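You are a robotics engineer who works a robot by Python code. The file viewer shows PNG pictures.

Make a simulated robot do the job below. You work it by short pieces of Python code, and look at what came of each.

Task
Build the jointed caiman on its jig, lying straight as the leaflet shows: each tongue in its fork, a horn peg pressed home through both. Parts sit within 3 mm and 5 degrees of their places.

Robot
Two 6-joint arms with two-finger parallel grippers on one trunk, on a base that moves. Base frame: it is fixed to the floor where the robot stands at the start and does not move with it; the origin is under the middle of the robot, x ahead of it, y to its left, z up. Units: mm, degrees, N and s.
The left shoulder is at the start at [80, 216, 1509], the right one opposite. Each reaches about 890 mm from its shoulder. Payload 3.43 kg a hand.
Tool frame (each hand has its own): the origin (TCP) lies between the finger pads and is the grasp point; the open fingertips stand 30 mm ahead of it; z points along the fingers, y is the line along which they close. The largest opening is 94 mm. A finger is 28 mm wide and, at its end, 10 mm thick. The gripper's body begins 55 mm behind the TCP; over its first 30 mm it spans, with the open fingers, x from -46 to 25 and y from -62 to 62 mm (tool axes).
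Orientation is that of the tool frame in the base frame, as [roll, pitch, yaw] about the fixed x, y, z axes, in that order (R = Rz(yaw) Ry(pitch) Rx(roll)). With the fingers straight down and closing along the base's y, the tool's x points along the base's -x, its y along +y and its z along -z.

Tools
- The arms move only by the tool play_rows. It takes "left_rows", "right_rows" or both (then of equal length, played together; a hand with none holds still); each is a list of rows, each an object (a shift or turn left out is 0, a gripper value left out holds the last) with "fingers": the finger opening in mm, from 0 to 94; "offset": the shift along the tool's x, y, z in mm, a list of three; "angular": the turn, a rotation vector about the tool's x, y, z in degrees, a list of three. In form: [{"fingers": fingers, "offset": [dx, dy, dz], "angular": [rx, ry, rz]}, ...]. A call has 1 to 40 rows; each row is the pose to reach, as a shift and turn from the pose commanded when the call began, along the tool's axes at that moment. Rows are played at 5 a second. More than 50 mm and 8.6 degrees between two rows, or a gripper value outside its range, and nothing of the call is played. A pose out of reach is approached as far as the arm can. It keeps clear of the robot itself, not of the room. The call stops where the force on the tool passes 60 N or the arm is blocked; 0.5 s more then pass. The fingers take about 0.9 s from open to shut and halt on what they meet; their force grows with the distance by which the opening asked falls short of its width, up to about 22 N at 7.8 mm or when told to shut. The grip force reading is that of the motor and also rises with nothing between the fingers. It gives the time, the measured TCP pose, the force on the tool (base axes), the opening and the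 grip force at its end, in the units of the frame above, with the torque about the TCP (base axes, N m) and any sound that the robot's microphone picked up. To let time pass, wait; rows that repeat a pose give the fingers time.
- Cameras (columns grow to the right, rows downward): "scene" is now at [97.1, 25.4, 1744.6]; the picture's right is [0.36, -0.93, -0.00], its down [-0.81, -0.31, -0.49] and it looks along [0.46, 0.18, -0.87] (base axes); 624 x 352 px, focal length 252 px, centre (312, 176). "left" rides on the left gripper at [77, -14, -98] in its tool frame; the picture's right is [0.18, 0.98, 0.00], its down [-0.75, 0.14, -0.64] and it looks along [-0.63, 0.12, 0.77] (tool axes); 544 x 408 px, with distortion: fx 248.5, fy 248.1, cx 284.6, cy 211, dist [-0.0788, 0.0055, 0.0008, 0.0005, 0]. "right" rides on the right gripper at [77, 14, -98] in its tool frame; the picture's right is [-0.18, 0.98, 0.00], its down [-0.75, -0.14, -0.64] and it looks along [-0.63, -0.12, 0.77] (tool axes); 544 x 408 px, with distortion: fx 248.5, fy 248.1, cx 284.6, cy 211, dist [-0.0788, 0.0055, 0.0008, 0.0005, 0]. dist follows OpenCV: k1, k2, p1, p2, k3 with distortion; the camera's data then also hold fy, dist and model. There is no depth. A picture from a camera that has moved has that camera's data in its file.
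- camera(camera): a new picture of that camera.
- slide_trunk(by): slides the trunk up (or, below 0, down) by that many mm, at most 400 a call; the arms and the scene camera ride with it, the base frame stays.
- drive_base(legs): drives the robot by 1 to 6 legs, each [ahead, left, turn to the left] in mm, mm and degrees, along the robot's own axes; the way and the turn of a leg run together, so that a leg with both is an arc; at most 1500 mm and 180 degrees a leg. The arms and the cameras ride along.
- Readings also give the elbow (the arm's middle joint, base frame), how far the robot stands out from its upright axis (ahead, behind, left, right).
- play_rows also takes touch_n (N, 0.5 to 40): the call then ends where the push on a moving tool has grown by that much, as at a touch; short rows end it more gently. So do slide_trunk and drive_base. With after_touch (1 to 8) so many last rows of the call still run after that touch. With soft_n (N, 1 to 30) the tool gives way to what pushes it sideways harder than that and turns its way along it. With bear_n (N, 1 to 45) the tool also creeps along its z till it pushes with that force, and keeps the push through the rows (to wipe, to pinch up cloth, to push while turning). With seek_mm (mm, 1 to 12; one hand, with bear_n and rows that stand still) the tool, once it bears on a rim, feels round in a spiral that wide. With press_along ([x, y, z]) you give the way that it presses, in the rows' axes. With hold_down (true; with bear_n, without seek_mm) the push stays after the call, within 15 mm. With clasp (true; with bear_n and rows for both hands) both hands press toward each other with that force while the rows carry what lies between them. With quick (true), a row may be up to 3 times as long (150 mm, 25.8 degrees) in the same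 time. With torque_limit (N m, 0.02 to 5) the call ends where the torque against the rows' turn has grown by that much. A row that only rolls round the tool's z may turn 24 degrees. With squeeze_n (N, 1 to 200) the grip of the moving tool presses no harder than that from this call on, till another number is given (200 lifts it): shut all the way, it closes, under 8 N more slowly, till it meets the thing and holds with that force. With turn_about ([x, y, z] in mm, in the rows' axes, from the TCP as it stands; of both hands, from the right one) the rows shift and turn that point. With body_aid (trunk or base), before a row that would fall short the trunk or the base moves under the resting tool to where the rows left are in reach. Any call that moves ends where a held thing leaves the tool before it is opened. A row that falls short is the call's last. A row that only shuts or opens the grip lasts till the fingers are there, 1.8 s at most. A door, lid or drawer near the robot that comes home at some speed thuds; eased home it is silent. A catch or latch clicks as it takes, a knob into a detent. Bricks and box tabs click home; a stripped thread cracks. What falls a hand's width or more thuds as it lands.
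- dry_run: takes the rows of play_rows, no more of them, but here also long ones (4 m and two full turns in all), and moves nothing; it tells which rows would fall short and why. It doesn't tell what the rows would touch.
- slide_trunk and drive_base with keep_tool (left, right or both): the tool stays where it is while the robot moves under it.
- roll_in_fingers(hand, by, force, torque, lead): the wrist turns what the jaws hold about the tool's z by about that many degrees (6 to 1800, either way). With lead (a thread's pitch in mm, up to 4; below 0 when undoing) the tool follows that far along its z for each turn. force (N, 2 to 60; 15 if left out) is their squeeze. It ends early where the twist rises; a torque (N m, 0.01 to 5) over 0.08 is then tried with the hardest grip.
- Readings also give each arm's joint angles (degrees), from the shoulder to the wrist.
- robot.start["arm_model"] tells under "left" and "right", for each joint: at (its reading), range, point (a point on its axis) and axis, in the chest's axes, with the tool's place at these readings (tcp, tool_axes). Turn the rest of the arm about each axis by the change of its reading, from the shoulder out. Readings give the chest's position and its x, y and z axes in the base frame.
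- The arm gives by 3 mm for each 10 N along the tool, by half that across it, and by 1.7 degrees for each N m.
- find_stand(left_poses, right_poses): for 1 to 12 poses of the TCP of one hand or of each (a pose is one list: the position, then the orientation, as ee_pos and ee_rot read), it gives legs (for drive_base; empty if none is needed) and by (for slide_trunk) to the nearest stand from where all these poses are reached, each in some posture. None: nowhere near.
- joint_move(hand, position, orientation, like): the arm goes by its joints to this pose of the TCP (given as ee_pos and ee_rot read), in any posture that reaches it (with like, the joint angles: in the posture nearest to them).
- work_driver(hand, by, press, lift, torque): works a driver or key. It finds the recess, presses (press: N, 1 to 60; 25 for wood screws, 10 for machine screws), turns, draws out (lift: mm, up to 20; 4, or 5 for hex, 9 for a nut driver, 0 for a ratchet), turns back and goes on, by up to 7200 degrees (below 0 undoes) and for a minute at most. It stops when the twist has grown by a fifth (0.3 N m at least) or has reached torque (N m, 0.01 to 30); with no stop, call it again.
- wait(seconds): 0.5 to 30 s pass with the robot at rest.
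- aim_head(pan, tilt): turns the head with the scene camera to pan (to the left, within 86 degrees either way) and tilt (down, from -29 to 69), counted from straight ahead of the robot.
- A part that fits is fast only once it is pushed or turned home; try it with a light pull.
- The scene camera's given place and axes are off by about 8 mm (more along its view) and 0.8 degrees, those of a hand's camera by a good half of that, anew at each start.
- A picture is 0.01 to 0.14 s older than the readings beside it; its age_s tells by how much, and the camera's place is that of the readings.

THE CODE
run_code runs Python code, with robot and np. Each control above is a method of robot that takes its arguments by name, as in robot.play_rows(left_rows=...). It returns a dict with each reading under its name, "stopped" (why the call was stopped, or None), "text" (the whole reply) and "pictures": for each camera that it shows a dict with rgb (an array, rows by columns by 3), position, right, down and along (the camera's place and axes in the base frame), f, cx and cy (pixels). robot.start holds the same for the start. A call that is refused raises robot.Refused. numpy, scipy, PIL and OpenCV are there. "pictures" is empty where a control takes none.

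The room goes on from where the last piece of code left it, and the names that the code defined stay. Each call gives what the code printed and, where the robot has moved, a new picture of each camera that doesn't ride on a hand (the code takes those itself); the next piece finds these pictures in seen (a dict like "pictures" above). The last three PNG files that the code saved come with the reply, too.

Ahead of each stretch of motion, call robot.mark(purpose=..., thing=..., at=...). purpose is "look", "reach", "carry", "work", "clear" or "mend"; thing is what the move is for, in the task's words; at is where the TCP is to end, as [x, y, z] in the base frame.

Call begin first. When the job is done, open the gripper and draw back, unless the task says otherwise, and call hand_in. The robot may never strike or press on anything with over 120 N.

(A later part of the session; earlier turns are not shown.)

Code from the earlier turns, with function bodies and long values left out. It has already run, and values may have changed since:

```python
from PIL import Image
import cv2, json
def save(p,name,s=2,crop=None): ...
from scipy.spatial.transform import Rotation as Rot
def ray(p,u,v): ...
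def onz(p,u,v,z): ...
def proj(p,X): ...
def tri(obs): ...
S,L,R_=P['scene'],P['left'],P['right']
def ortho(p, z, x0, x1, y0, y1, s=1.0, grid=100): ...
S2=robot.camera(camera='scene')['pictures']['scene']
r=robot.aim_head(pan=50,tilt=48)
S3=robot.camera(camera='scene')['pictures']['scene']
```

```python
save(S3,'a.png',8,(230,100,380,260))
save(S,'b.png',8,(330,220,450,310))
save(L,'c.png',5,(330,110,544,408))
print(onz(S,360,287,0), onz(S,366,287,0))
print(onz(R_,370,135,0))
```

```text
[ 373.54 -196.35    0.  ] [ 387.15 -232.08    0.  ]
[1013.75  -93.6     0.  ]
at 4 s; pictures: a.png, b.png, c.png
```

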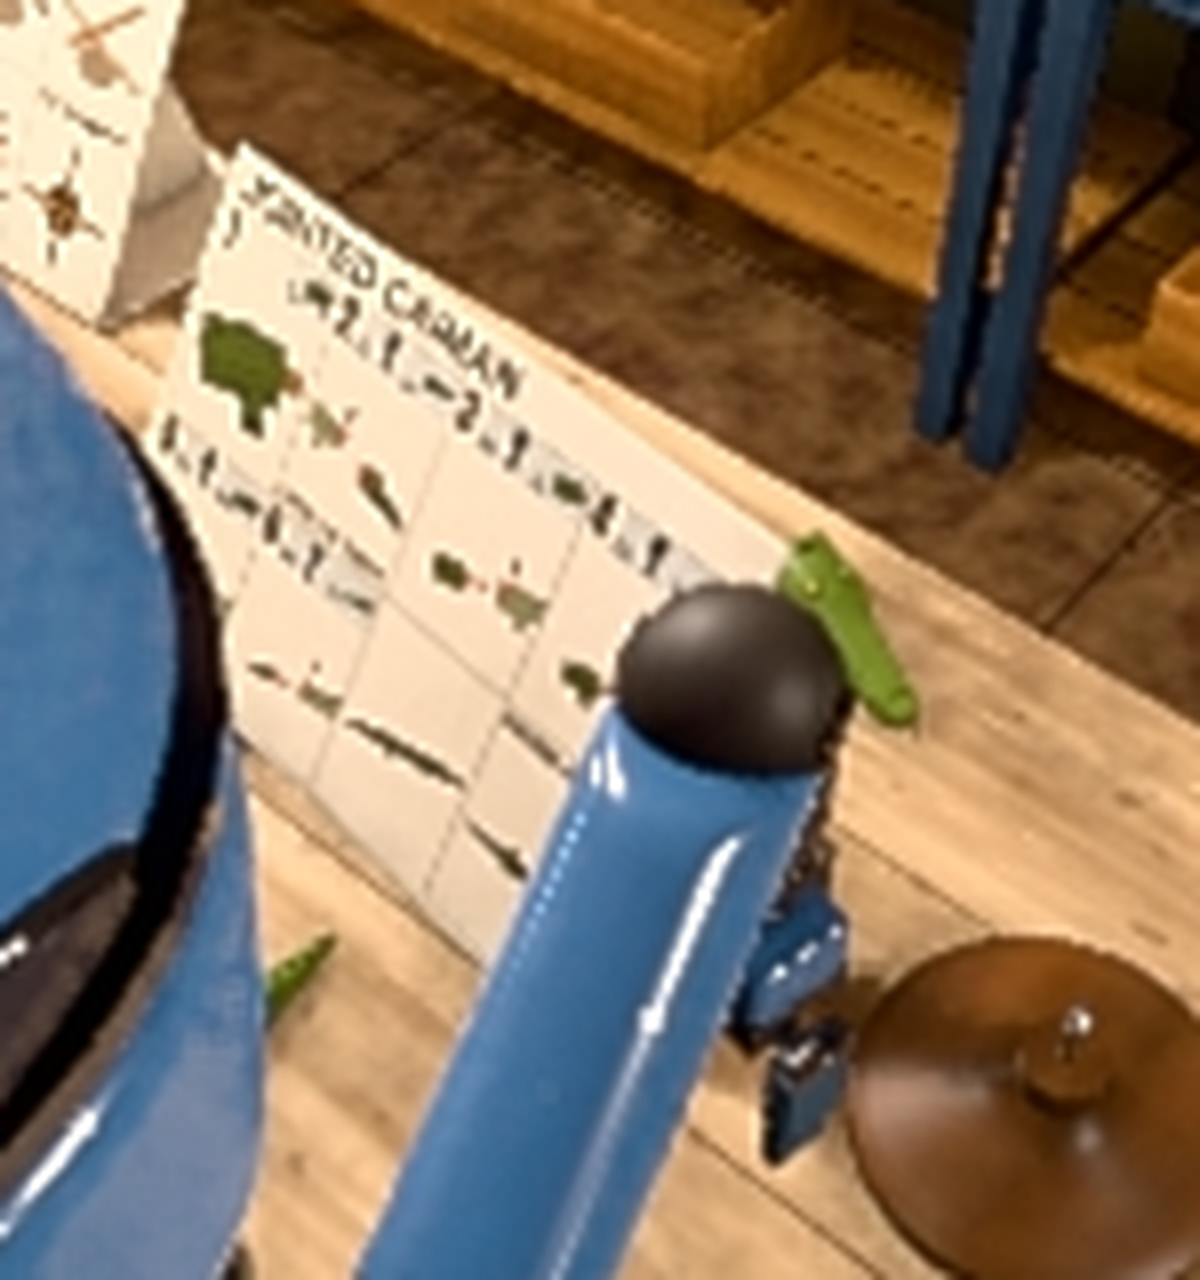

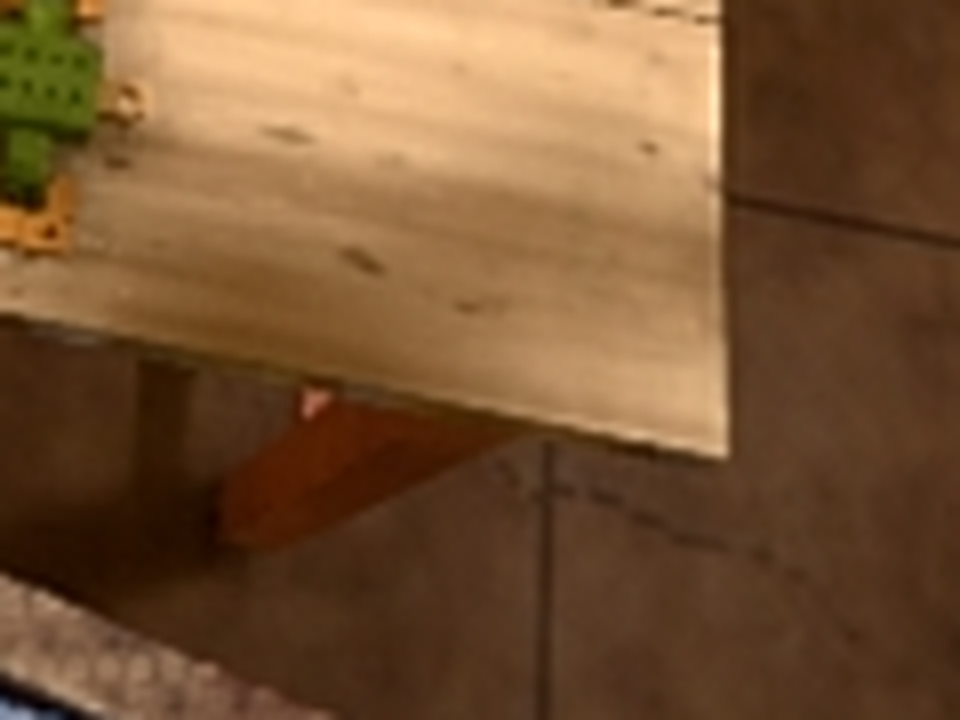

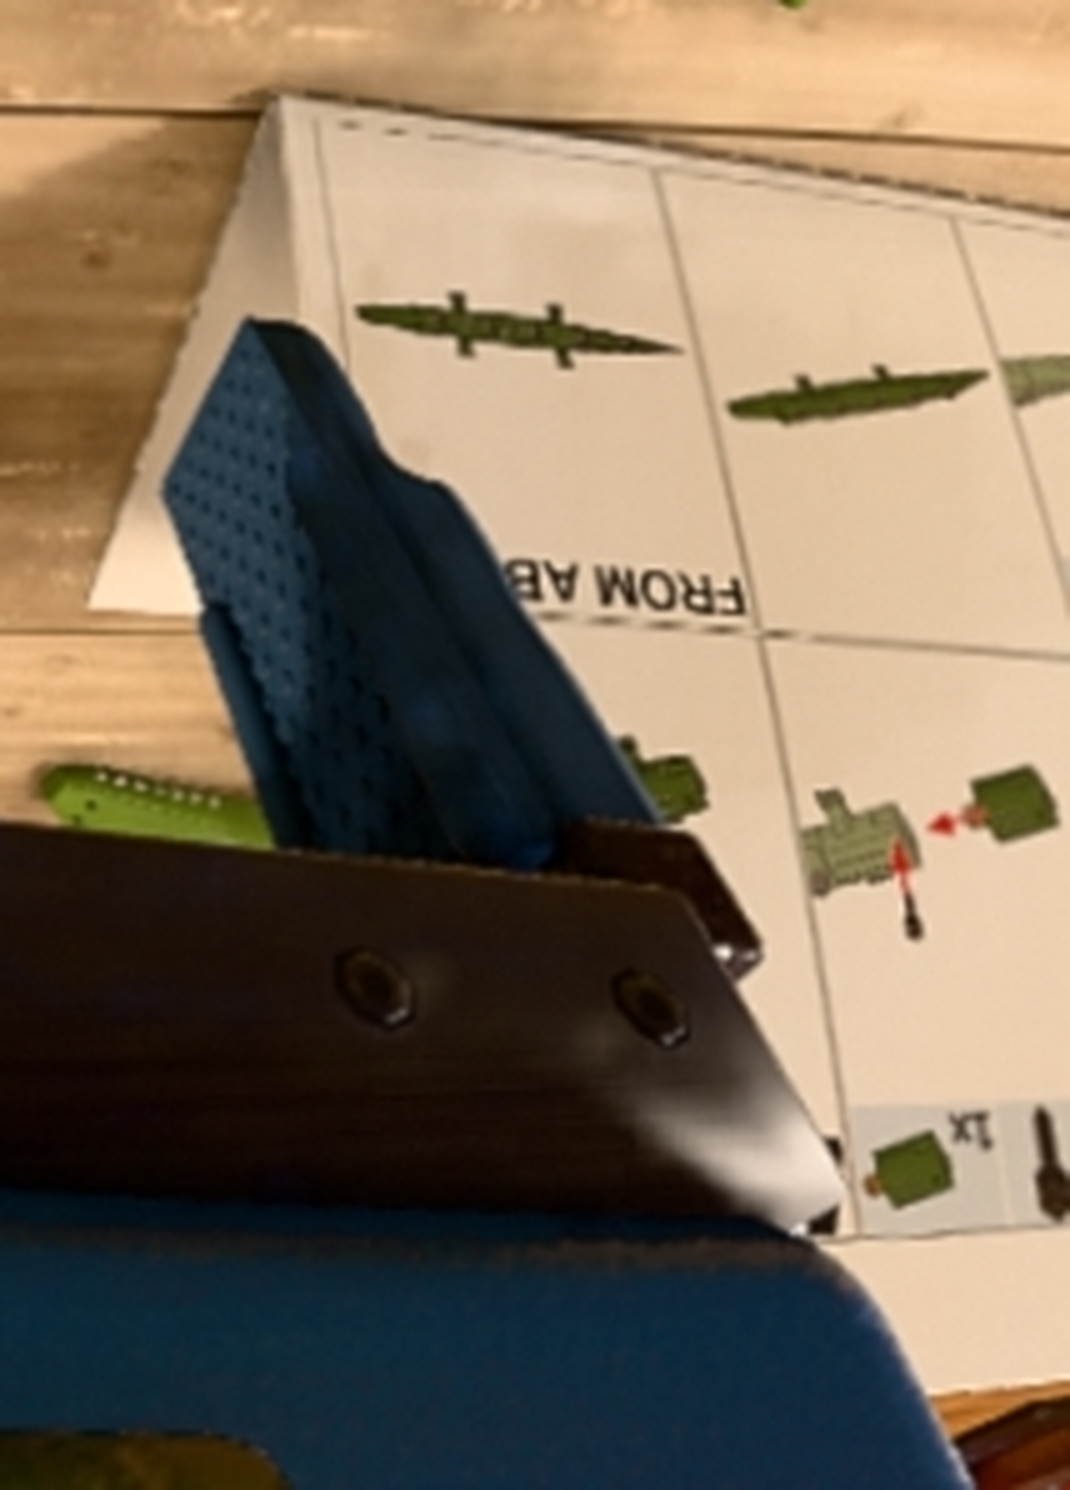

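```python
o1,d1=ray(S,119.4,88);_,d2=ray(S,225,115.3);n=np.cross(d1,d2)
o,d=ray(L,530,387.6);t=((o1-o)@n)/(d@n);T=o+t*d;print('ridge pt',T)
print('top L',onz(S,119.4,88,T[2]),'top R',onz(S,225,115.3,T[2]))
print('bottom L',onz(S,135.3,160.6,820),'bottom R',onz(L,386,129,820),'back R',onz(L,348,231.4,820))
print('snout',tri([(S,253,131),(L,338,267),(S3,344,190)]))

def RM(rpy): return Rot.from_euler('xyz',rpy,degrees=True).as_matrix()
def RPY(R): return Rot.from_matrix(R).as_euler('xyz',degrees=True)
def unit(v): v=np.array(v,float); return v/np.linalg.norm(v)
def Rdown(yaw,tilt=0):
    # tool x toward yaw; tilt>0: the fingers lean toward the tool's x (wrist goes back, camera side rises)
    return RM([180,0,yaw])@Rot.from_euler('y',tilt,degrees=True).as_matrix()
AM=robot.start['arm_model']
def fk(h,q,chest):
    m=AM[h];R=np.eye(3);t=np.zeros(3);pts=[]
    for i in range(7):
        p=np.array(m['point'][i]);pts.append(R@p+t)
        a=np.array(m['axis'][i])
        if np.linalg.norm(a)<.5: continue
        Ri=Rot.from_rotvec(unit(a)*np.radians(q[i]-m['at'][i])).as_matrix()
        t=t+R@(p-Ri@p);R=R@Ri
    cp,cR=chest
    return cR@(R@np.array(m['tcp'])+t)+cp, cR@R@np.array(m['tool_axes']).T, [cR@p+cp for p in pts]
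from scipy.optimize import least_squares
def ik(h,p,R,chest,q0):
    idx=[0,1,3,4,5,6];rg=np.array(AM[h]['range'])[idx]
    def f(x):
        q=np.zeros(7);q[idx]=x;pp,RR,_=fk(h,q,chest)
        return np.r_[pp-p,Rot.from_matrix(RR.T@R).as_rotvec()*200]
    s=least_squares(f,np.clip(np.array(q0)[idx],rg[:,0]+.01,rg[:,1]-.01),bounds=(rg[:,0],rg[:,1]))
    q=np.zeros(7);q[idx]=s.x
    return q,np.linalg.norm(s.fun)
def chest_of(x,y,hd,z): return np.array([x,y,z],float),RM([0,0,hd])
ST=dict(r)
print(r['text'])
print(Rdown(90,30))
```

```text
ridge pt [ 563.82  680.05 1080.73]
top L [ 549.16  978.52 1080.73] top R [ 571.02  533.49 1080.73]
bottom L [386.22 963.6  820.  ] bottom R [403.83 501.2  820.  ] back R [596.97 516.47 820.  ]
snout (array([694.26, 540.28, 831.47]), [15.08, 12.5, 11.19])
time_s: 4.0
left_ee_pos: [383.0, 361.5, 1043.4]
left_ee_rot: [179.9, 0.2, -180.0]
left_force: [-0.3, 0.3, 0.1]
left_ft_torque: [0.02, -0.01, -0.02]
left_opening: 94.2
left_grip_force: 0.0
left_joint angles: [25.5, -0.7, 0.0, 116.1, 0.0, -115.2, -25.5]
left_elbow: [108.6, 230.2, 1144.7]
right_ee_pos: [550.1, -427.4, 1044.3]
right_ee_rot: [180.0, 0.0, 180.0]
right_force: [0.2, -0.1, -0.5]
right_ft_torque: [-0.03, -0.02, 0.01]
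right_opening: 94.1
right_grip_force: 0.1
right_joint angles: [24.3, 27.0, 0.0, 78.1, 0.0, -105.1, -24.3]
right_elbow: [258.9, -297.2, 1203.1]
trunk travel left (down, up): [-840.0, 0.0]
robot x, y, heading: [1.0, -0.1, -0.1]
stands out: [599.0, 332.0, 423.0, 489.0]
chest position: [1.1, 0.2, 1508.2]
chest axes: [[1.0, 0.0, -0.0002], [0.0, 1.0, 0.0], [0.0002, 0.0, 1.0]]
head pan, tilt: [50.1, 48.0]
[[ 0.    1.    0.  ]
 [ 0.87 -0.    0.5 ]
 [ 0.5   0.   -0.87]]
at 4 s; pictures: none, as the robot has not moved
```

```python
def leg_to(st,x,y,hd):
    x0,y0,h0=st['robot x, y, heading']
    d=RM([0,0,-h0])[:2,:2]@np.array([x-x0,y-y0]); th=np.radians(hd-h0)
    if abs(th)>1e-3:
        V=np.array([[np.sin(th),-(1-np.cos(th))],[1-np.cos(th),np.sin(th)]])/th
        d=np.linalg.solve(V,d)
    return [float(d[0]),float(d[1]),float(hd-h0)]
def show(r,hs=('left','right')):
    print('t',r['time_s'],'stopped:',r['stopped'],'base',r['robot x, y, heading'],'chest z',r['chest position'][2])
    for h in hs: print(h,r[h+'_ee_pos'],r[h+'_ee_rot'],'F',r[h+'_force'],'T',r[h+'_ft_torque'],'open',r[h+'_opening'],'grip',r[h+'_grip_force'],'q',r[h+'_joint angles'],'elbow',r[h+'_elbow'])
    known=('time_s','left_','right_','trunk travel','robot x','stands out','chest ','head pan')
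    for l in r['text'].split('\n'):
        if not l.startswith(known): print('>>',l)
PICS=[]
def cam(c,tag=''):
    r=robot.camera(camera=c);p=dict(r['pictures'][c]);p['cam']=c;p['tag']=tag
    if c!='scene': p['tp']=np.array(ST[c+'_ee_pos'],float);p['tR']=RM(ST[c+'_ee_rot'])
    PICS.append(p);return p
lg=leg_to(ST,81,241,35);print(lg)
robot.mark(purpose="reach",thing="caiman's head",at=[776,207,1044])
ST=robot.drive_base(legs=[lg]);show(ST)
S4=cam('scene');L1=cam('left');R1=cam('right')
save(S4,'a.png',2.5);save(L1,'b.png',2);save(R1,'c.png',2)
```

```text
[150.9674510605135, 209.2715593764404, 35.1]
t 6.6 stopped: None base [84.6, 241.5, 35.6] chest z 1507.3
left [183.1, 760.6, 1041.7] [-180.0, 0.1, -144.5] F [0.2, 0.1, 0.7] T [-0.01, 0.03, 0.01] open 94.2 grip 0.0 q [25.5, -0.7, 0.0, 116.0, 0.0, -115.1, -25.5] elbow [36.8, 493.1, 1145.5]
right [773.3, 213.0, 1043.9] [179.9, -0.1, -144.7] F [0.2, 0.1, 0.1] T [-0.02, 0.01, 0.0] open 94.1 grip 0.0 q [24.3, 27.0, 0.0, 78.1, 0.0, -105.2, -24.3] elbow [463.9, 152.4, 1205.4]
at 7 s; pictures: scene, a.png, b.png, c.png
```

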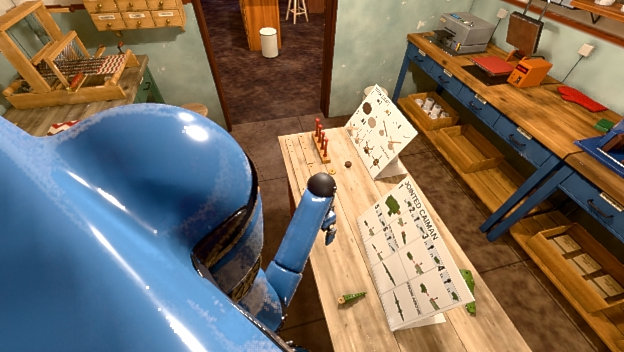

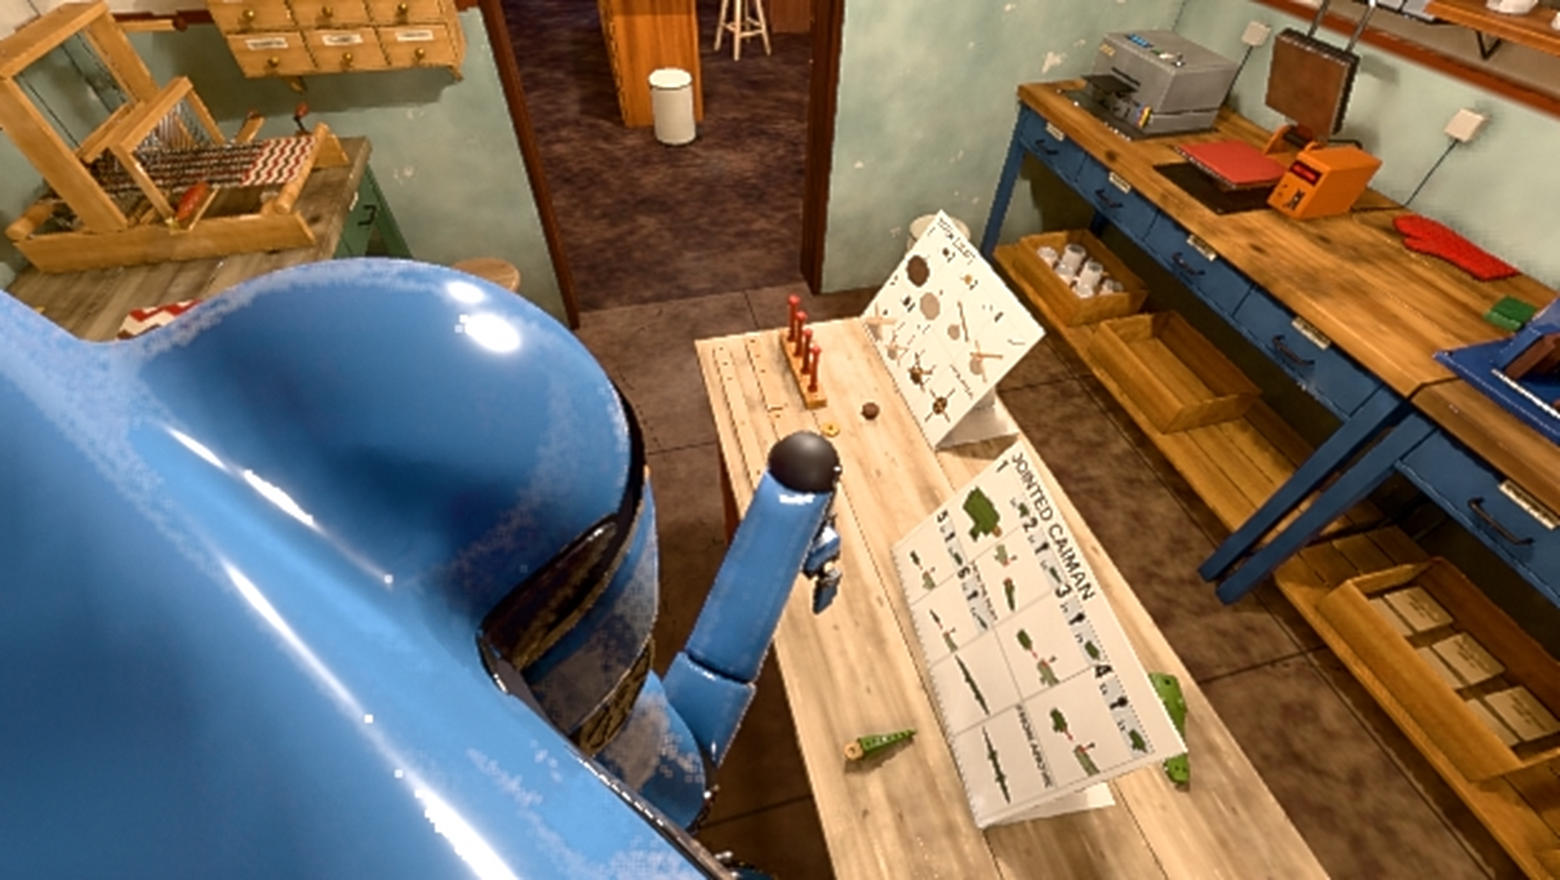

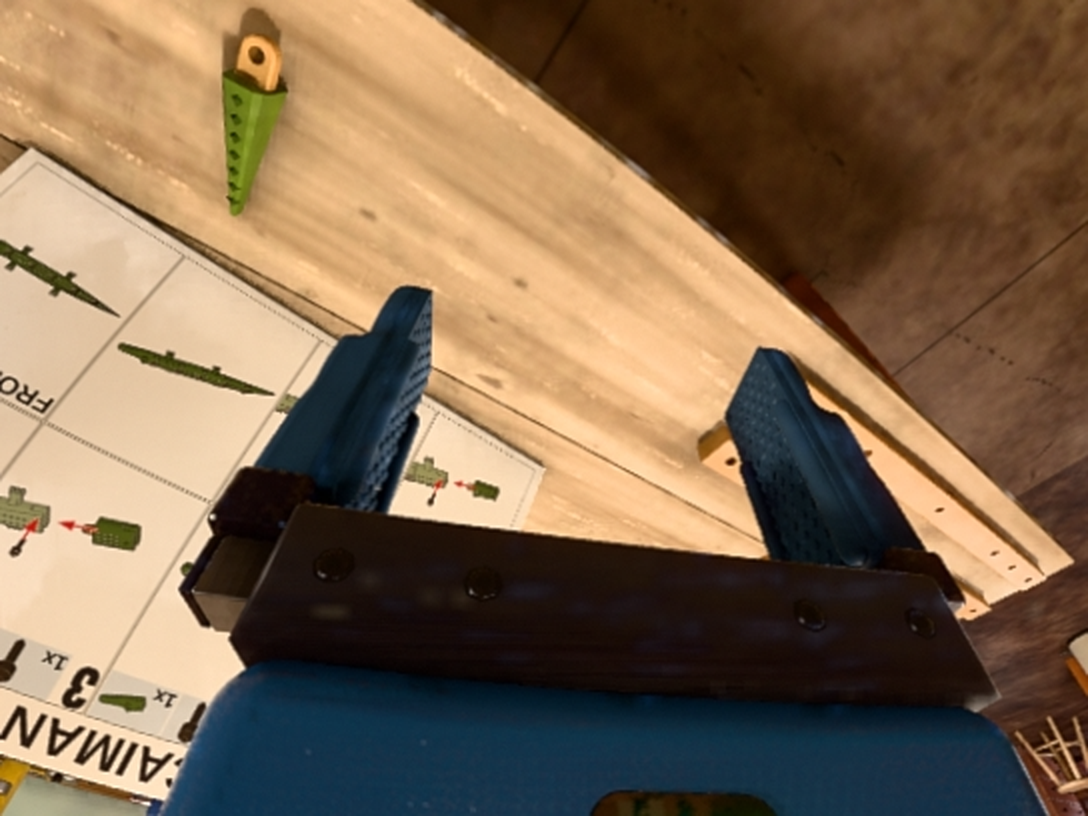

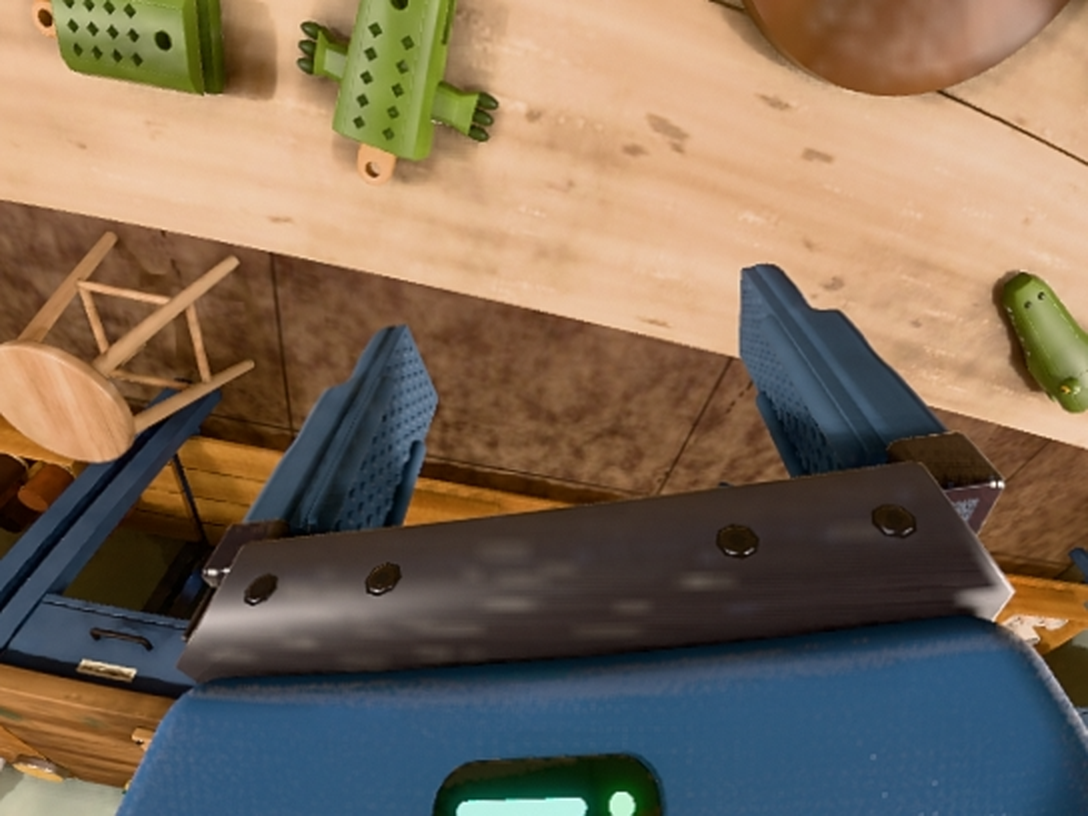

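```python
src=np.float32([[1018,441],[1186,750],[980,827],[893,550]])/2.5
dst=np.float32([[0,0],[1400,0],[1400,1000],[0,1000]])
Image.fromarray(cv2.warpPerspective(S4['rgb'],cv2.getPerspectiveTransform(src-0.3,dst),(1400,1000),flags=cv2.INTER_CUBIC)).save('a.png')
Image.fromarray(ortho(R1,835,640,900,-80,760,1.6,50)).save('b.png')
Image.fromarray(ortho(S4,835,150,900,400,1300,1.2,100)).save('c.png')
print('top R corner',tri([(S4,1186/2.5,750/2.5),(S,225,115.3)]))
print('top L corner',tri([(S4,1018/2.5,441/2.5),(S,119.4,88)]))
print('tail tongue',tri([(L1,257/2,56/2),(L,531,24)]))
print('tail tip',tri([(L1,236/2,214/2),(L,488,110)]))
print('leaf corner',tri([(L1,29/2,149/2),(L,386,129)]))
print('belly tongue',tri([(R1,45/2,18/2),(R_,511,213)]))
print('snout',tri([(R1,1022/2,273/2),(L,338,267)]))
```

```text
top R corner (array([ 522.05,  495.96, 1125.48]), [14.07, 14.07])
top L corner (array([ 481.96,  872.17, 1150.17]), [17.01, 17.01])
tail tongue (array([249.02, 598.45, 838.77]), [2.41, 2.41])
tail tip (array([346.55, 622.65, 822.25]), [2.07, 2.07])
leaf corner (array([401.49, 498.97, 822.49]), [1.66, 1.66])
belly tongue (array([795.38, -78.58, 841.42]), [1.03, 1.03])
snout (array([683.55, 522.91, 832.  ]), [2.38, 2.38])
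at 7 s; pictures: a.png, b.png, c.png
```

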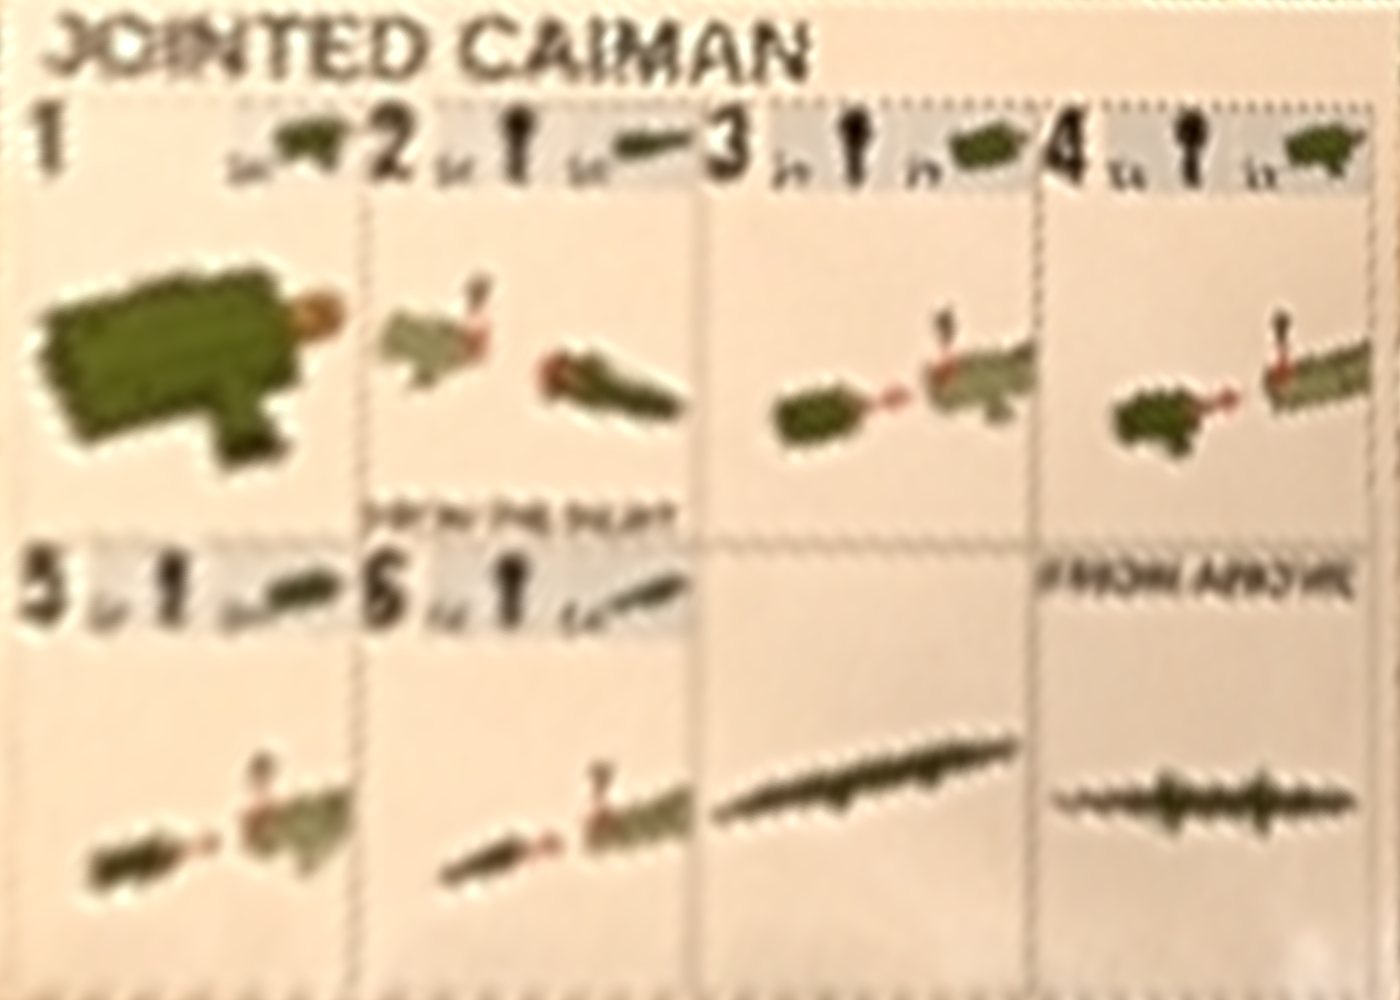

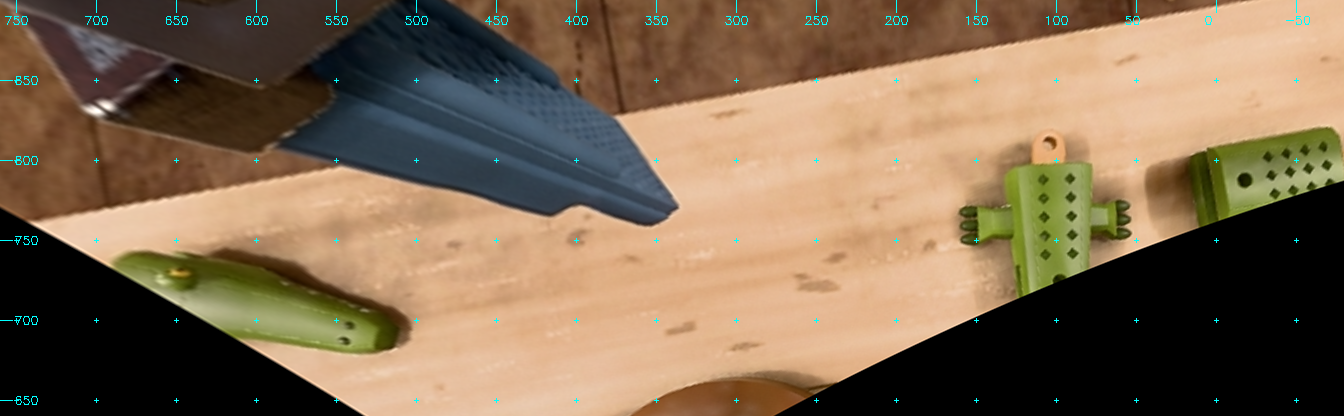

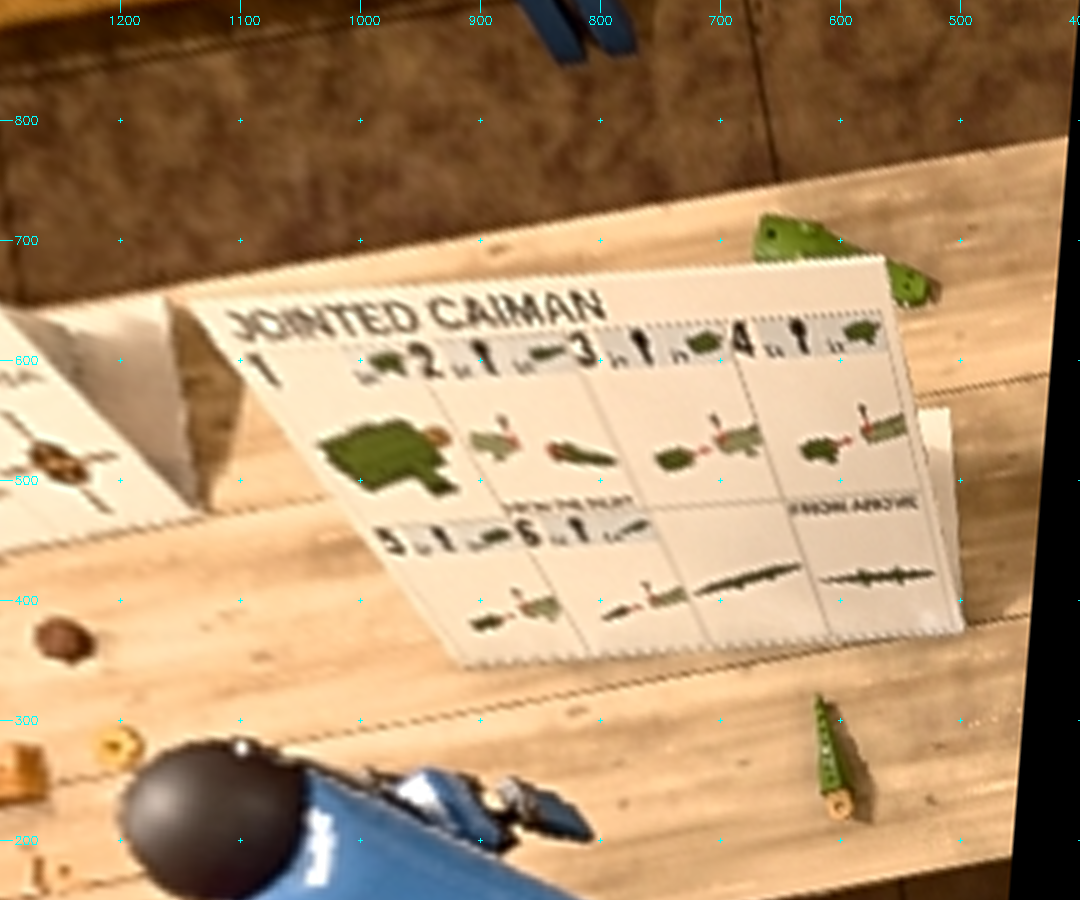

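```python
from scipy.spatial.transform import Slerp
def pose(h): return np.array(ST[h+'_ee_pos'],float),RM(ST[h+'_ee_rot'])
def dense(p0,R0,f0,wps,blend):
    # wps: list of (p,R,f); R or f None = hold
    Ps=[np.array(p0,float)];Rs=[R0];Fs=[f0]
    for p,R,f in wps:
        Ps.append(np.array(p,float));Rs.append(Rs[-1] if R is None else R);Fs.append(Fs[-1] if f is None else f)
    n=len(Ps)-1;sl=Slerp(range(n+1),Rot.from_matrix(np.array(Rs)))
    u=np.linspace(0,n,200*n+1)
    P_=np.stack([np.interp(u,range(n+1),np.array(Ps)[:,k]) for k in range(3)],1)
    for i in range(1,n):
        la=np.linalg.norm(Ps[i]-Ps[i-1]);lb=np.linalg.norm(Ps[i+1]-Ps[i])
        if min(la,lb)<1e-6: continue
        b=blend[i-1] if hasattr(blend,'__len__') else blend
        a_,b_=min(.5,b/la),min(.5,b/lb)
        if a_<=0: continue
        A=Ps[i]+(Ps[i-1]-Ps[i])*a_;B=Ps[i]+(Ps[i+1]-Ps[i])*b_
        m=(u>=i-a_)&(u<=i+b_);t=np.where(u[m]<i,.5*(u[m]-(i-a_))/a_,.5+.5*(u[m]-i)/b_)[:,None]
        P_[m]=(1-t)**2*A+2*t*(1-t)*Ps[i]+t*t*B
    return P_,sl(u),np.interp(u,range(n+1),Fs)
FING={'left':94.,'right':94.}
def plan(h,wps,v=42,w=7.8,blend=50,n=None,start=None,ease=True):
    p0,R0=start or pose(h)
    P_,Rr,F=dense(p0,R0,FING[h],wps,blend)
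    ds=np.maximum(np.linalg.norm(np.diff(P_,axis=0),axis=1)/v,np.degrees((Rr[:-1].inv()*Rr[1:]).magnitude())/w)+1e-9
    s=np.r_[0,np.cumsum(ds)];Lg=s[-1]
    if n is None: n=int(np.ceil(Lg+(2 if ease else 0)))
    n=max(n,1);k=np.arange(n)+.5
    wt=np.minimum(1,np.minimum(k,n-k)/2.) if ease else np.ones(n)
    sk=np.cumsum(wt)/wt.sum()*Lg
    idx=np.clip(np.searchsorted(s,sk-1e-9),0,len(s)-1);idx[-1]=len(s)-1
    return [(P_[i],Rr[i].as_matrix(),float(F[i])) for i in idx]
def rows(h,ps,start=None):
    p0,R0=start or pose(h)
    return [dict(offset=[float(x) for x in R0.T@(p-p0)],angular=[float(x) for x in np.degrees(Rot.from_matrix(R0.T@R).as_rotvec())],fingers=round(f,2)) for p,R,f in ps]
def chest_now(): return np.array(ST['chest position'],float),np.array(ST['chest axes'],float).T
def check(h,ps,chest=None,q=None,every=3):
    chest=chest or chest_now();q=q if q is not None else ST[h+'_joint angles']
    for i,(p,R,f) in enumerate(ps):
        q,e=ik(h,p,R,chest,q);pts=fk(h,q,chest)[2]
        if i%every==0 or i==len(ps)-1 or e>1: print(i,'p',p.round(),'q',q.round(),'err %.1f'%e,'elbow',pts[3].round(),'wrist',pts[5].round())
def play(left=None,right=None,**kw):
    global ST
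    a={}
    if left is not None: a['left_rows']=rows('left',left)
    if right is not None: a['right_rows']=rows('right',right)
    ST=robot.play_rows(**a,**kw)
    for h,ps in (('left',left),('right',right)):
        if ps is not None: FING[h]=ps[-1][2]
    show(ST,[h for h in ('left','right') if h+'_rows' in a]);return ST
def dry(left=None,right=None):
    a={}
    if left is not None: a['left_rows']=rows('left',left)
    if right is not None: a['right_rows']=rows('right',right)
    print('DRY:',robot.dry_run(**a)['text'])
pl,Rl,_=fk('left',[25.5,-.7,0,132,0,-108,-25.5],chest_now());print(pl,RPY(Rl))
pr=plan('right',[((690,490,1170),Rdown(78,45),None)])
pL=plan('left',[(pl,Rl,None)],n=len(pr))
check('right',pr);check('left',pL,every=8);dry(pL,pr)
```

```text
[ 200.26  794.87 1137.34] [ 169.59   20.88 -146.48]
0 p [ 772.  217. 1046.] q [  24.   28.    0.   77.    1. -106.  -22.] err 0.0 elbow [ 465.  154. 1204.] wrist [ 775.  215. 1251.]
3 p [ 760.  257. 1064.] q [  22.   30.    0.   76.    8. -111.    1.] err 0.0 elbow [ 477.  163. 1214.] wrist [ 784.  235. 1266.]
6 p [ 747.  302. 1084.] q [  21.   31.    0.   76.   18. -113.   27.] err 0.0 elbow [ 480.  170. 1218.] wrist [ 784.  250. 1279.]
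9 p [ 734.  345. 1104.] q [  19.   31.    0.   80.   28. -112.   53.] err 0.0 elbow [ 474.  176. 1214.] wrist [ 772.  264. 1288.]
12 p [ 720.  389. 1124.] q [  16.   28.    0.   85.   35. -107.   80.] err 0.0 elbow [ 459.  180. 1205.] wrist [ 749.  280. 1295.]
15 p [ 707.  432. 1144.] q [ 13.  25.   0.  92.  37. -99. 106.] err 0.0 elbow [ 438.  186. 1194.] wrist [ 715.  303. 1302.]
18 p [ 694.  476. 1164.] q [  7.  22.   0.  98.  34. -90. 132.] err 0.0 elbow [ 416.  195. 1185.] wrist [ 674.  336. 1312.]
20 p [ 690.  490. 1170.] q [  5.  21.   0. 100.  31. -87. 141.] err 0.0 elbow [ 410.  199. 1183.] wrist [ 660.  348. 1315.]
0 p [ 183.  761. 1043.] q [  25.   -0.    0.  116.   -0. -115.  -25.] err 0.4 elbow [  34.  496. 1144.] wrist [ 182.  759. 1248.]
8 p [ 190.  775. 1082.] q [  25.   -1.    0.  124.   -0. -113.  -25.] err 0.0 elbow [  33.  493. 1144.] wrist [ 173.  744. 1284.]
16 p [ 198.  790. 1123.] q [  25.   -1.    0.  130.   -0. -109.  -25.] err 0.0 elbow [  33.  493. 1144.] wrist [ 164.  729. 1316.]
20 p [ 200.  795. 1137.] q [  26.   -1.    0.  132.    0. -108.  -26.] err 0.0 elbow [  33.  494. 1144.] wrist [ 161.  724. 1326.]
DRY: every row is in reach
at 7 s; pictures: scene
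```

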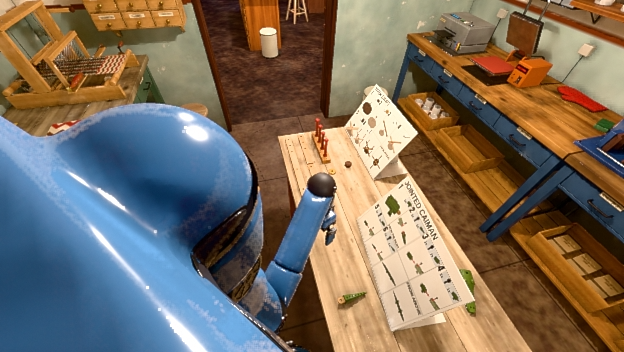

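```python
robot.mark(purpose="reach",thing="caiman's head",at=[690,490,1170])
play(pL,pr)
R2=cam('right');L2=cam('left');save(R2,'a.png',2.5);save(L2,'b.png',2)
```

```text
t 11.1 stopped: None base [84.7, 241.2, 35.6] chest z 1509.0
left [200.6, 793.1, 1138.3] [169.4, 20.7, -146.5] F [-0.4, -0.1, -0.2] T [0.02, 0.01, 0.01] open 94.2 grip 0.1 q [25.6, -1.0, 0.0, 132.2, -0.1, -107.9, -25.7] elbow [35.6, 490.1, 1148.0]
right [689.4, 488.9, 1171.1] [179.9, -45.0, 77.9] F [-0.7, -0.1, 0.2] T [-0.04, 0.02, 0.0] open 94.1 grip 0.1 q [4.4, 20.8, 0.0, 100.3, 31.1, -87.2, 141.2] elbow [410.7, 199.5, 1182.1]
>> left joints allow a turn about the tool's z of: [140.0, -190.0]
>> right joints allow a turn about the tool's z of: [30.0, -310.0]
at 11 s; pictures: scene, a.png, b.png
```

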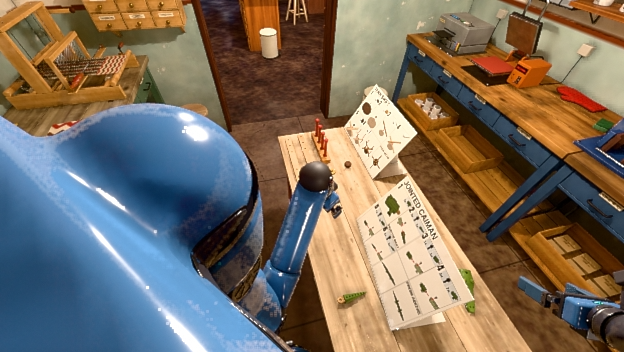

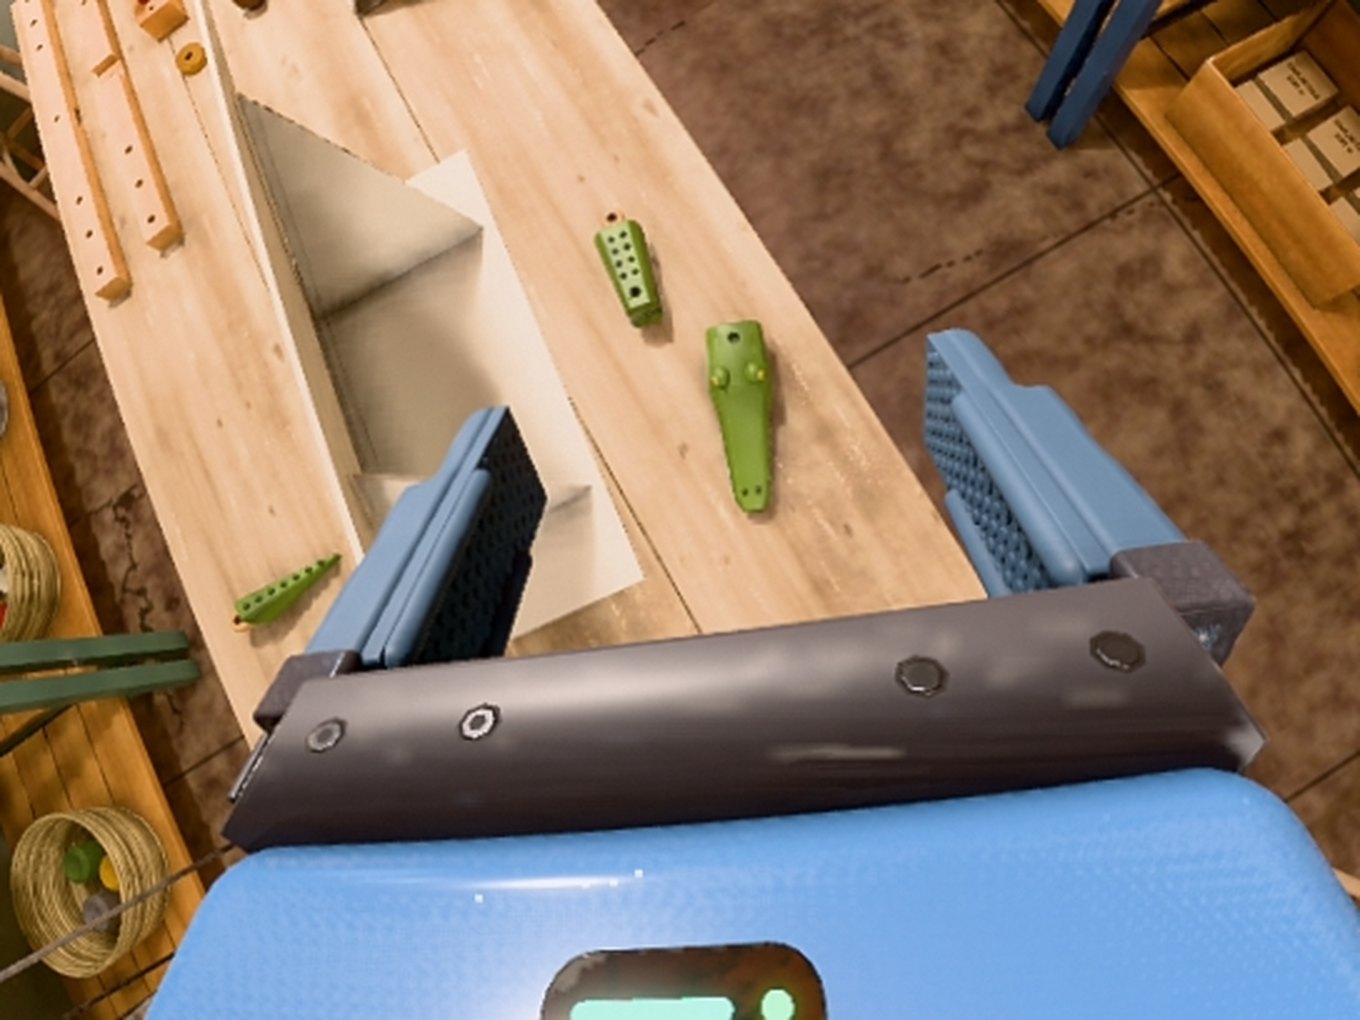

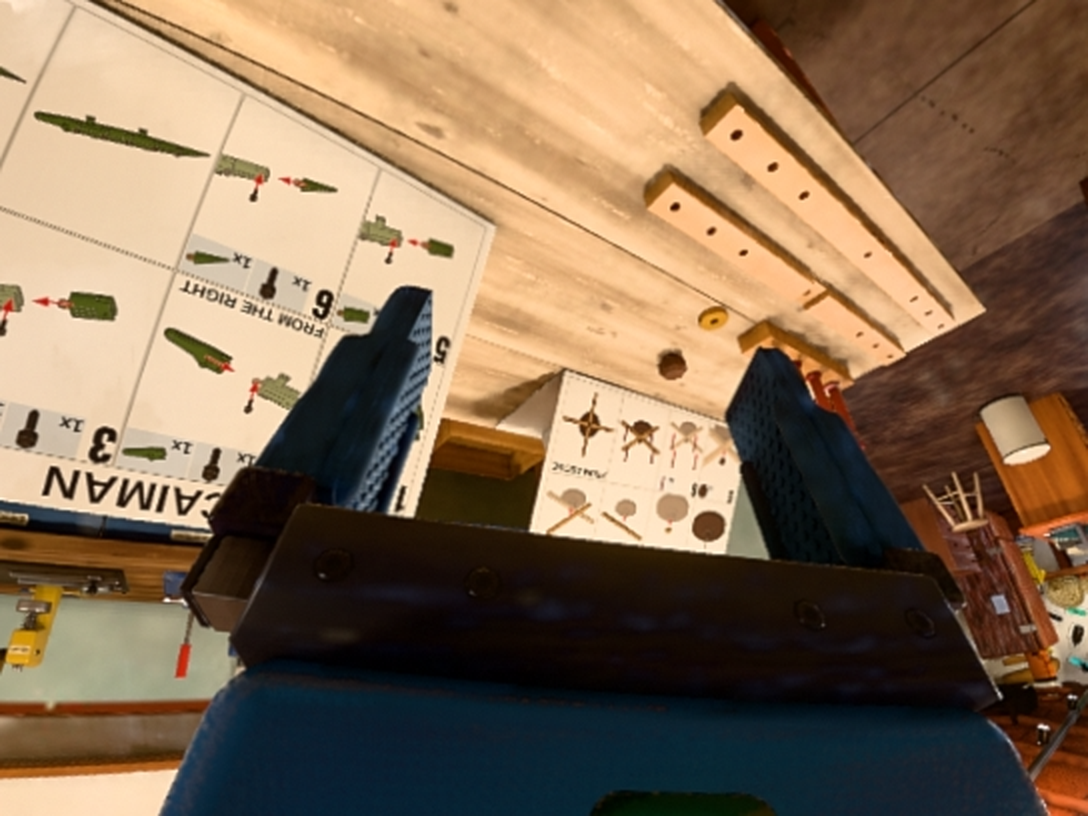

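```python
Image.fromarray(ortho(R2,845,420,800,440,1020,2.2,50)).save('a.png')
print('snout',tri([(R1,1022/2,273/2),(R2,753/2.5,513/2.5)]))
print('nostril',tri([(R1,1028/2,305/2),(R2,744/2.5,492/2.5)]),tri([(R1,1041/2,297/2),(R2,760/2.5,490/2.5)]))
print('eye',tri([(R1,1068/2,388/2),(R2,720/2.5,378/2.5)]),tri([(R1,1068/2,388/2),(R2,760/2.5,372/2.5)]))
print('back corner',tri([(R2,644/2.5,577/2.5),(L,348,231.4)]))
print('tail tip',tri([(R2,339/2.5,557/2.5),(L1,236/2,214/2),(L,488,110)]))
print('far back corner',onz(R2,467/2.5,150/2.5,823))
for z in (1080,1100,1120):
    print(z,'ridge',onz(R2,365/2.5,565/2.5,z),onz(R2,192/2.5,0,z), 'S4',onz(S4,1186/2.5,750/2.5,z),onz(S4,1018/2.5,441/2.5,z),'L2',onz(L2,0,508/2,z),onz(L2,412/2,530/2,z),'L',onz(L,530,387.6,z))
Image.fromarray(L2['rgb']).crop((0,0,272,290)).rotate(180).resize((1088,1160),Image.LANCZOS).save('b.png')
```

```text
snout (array([686.32, 526.51, 825.59]), [3.67, 3.67])
nostril (array([693.11, 542.55, 835.94]), [3.81, 3.81]) (array([694.63, 538.59, 842.31]), [6.38, 6.38])
eye (array([714.26, 625.27, 852.43]), [12.33, 12.33]) (array([728.42, 618.2 , 856.35]), [2.2, 2.2])
back corner (array([593.06, 511.37, 824.88]), [2.46, 2.46])
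tail tip (array([345.56, 619.32, 823.56]), [4.87, 3.32, 3.69])
far back corner [561.79 925.56 823.  ]
1080 ridge [ 549.03  529.74 1080.  ] [ 521.01  842.43 1080.  ] S4 [ 533.96  507.01 1080.  ] [ 503.19  929.16 1080.  ] L2 [ 573.05  667.72 1080.  ] [ 478.73  915.58 1080.  ] L [ 567.01  684.19 1080.  ]
1100 ridge [ 563.22  524.31 1100.  ] [ 537.8   807.96 1100.  ] S4 [ 521.52  502.35 1100.  ] [ 491.66  912.11 1100.  ] L2 [ 497.5   674.52 1100.  ] [ 419.27  880.09 1100.  ] L [ 479.16  570.17 1100.  ]
1120 ridge [ 577.41  518.88 1120.  ] [ 554.6   773.48 1120.  ] S4 [ 509.08  497.69 1120.  ] [ 480.12  895.06 1120.  ] L2 [ 421.94  681.33 1120.  ] [ 359.81  844.6  1120.  ] L [ 391.3   456.14 1120.  ]
at 11 s; pictures: a.png, b.png
```

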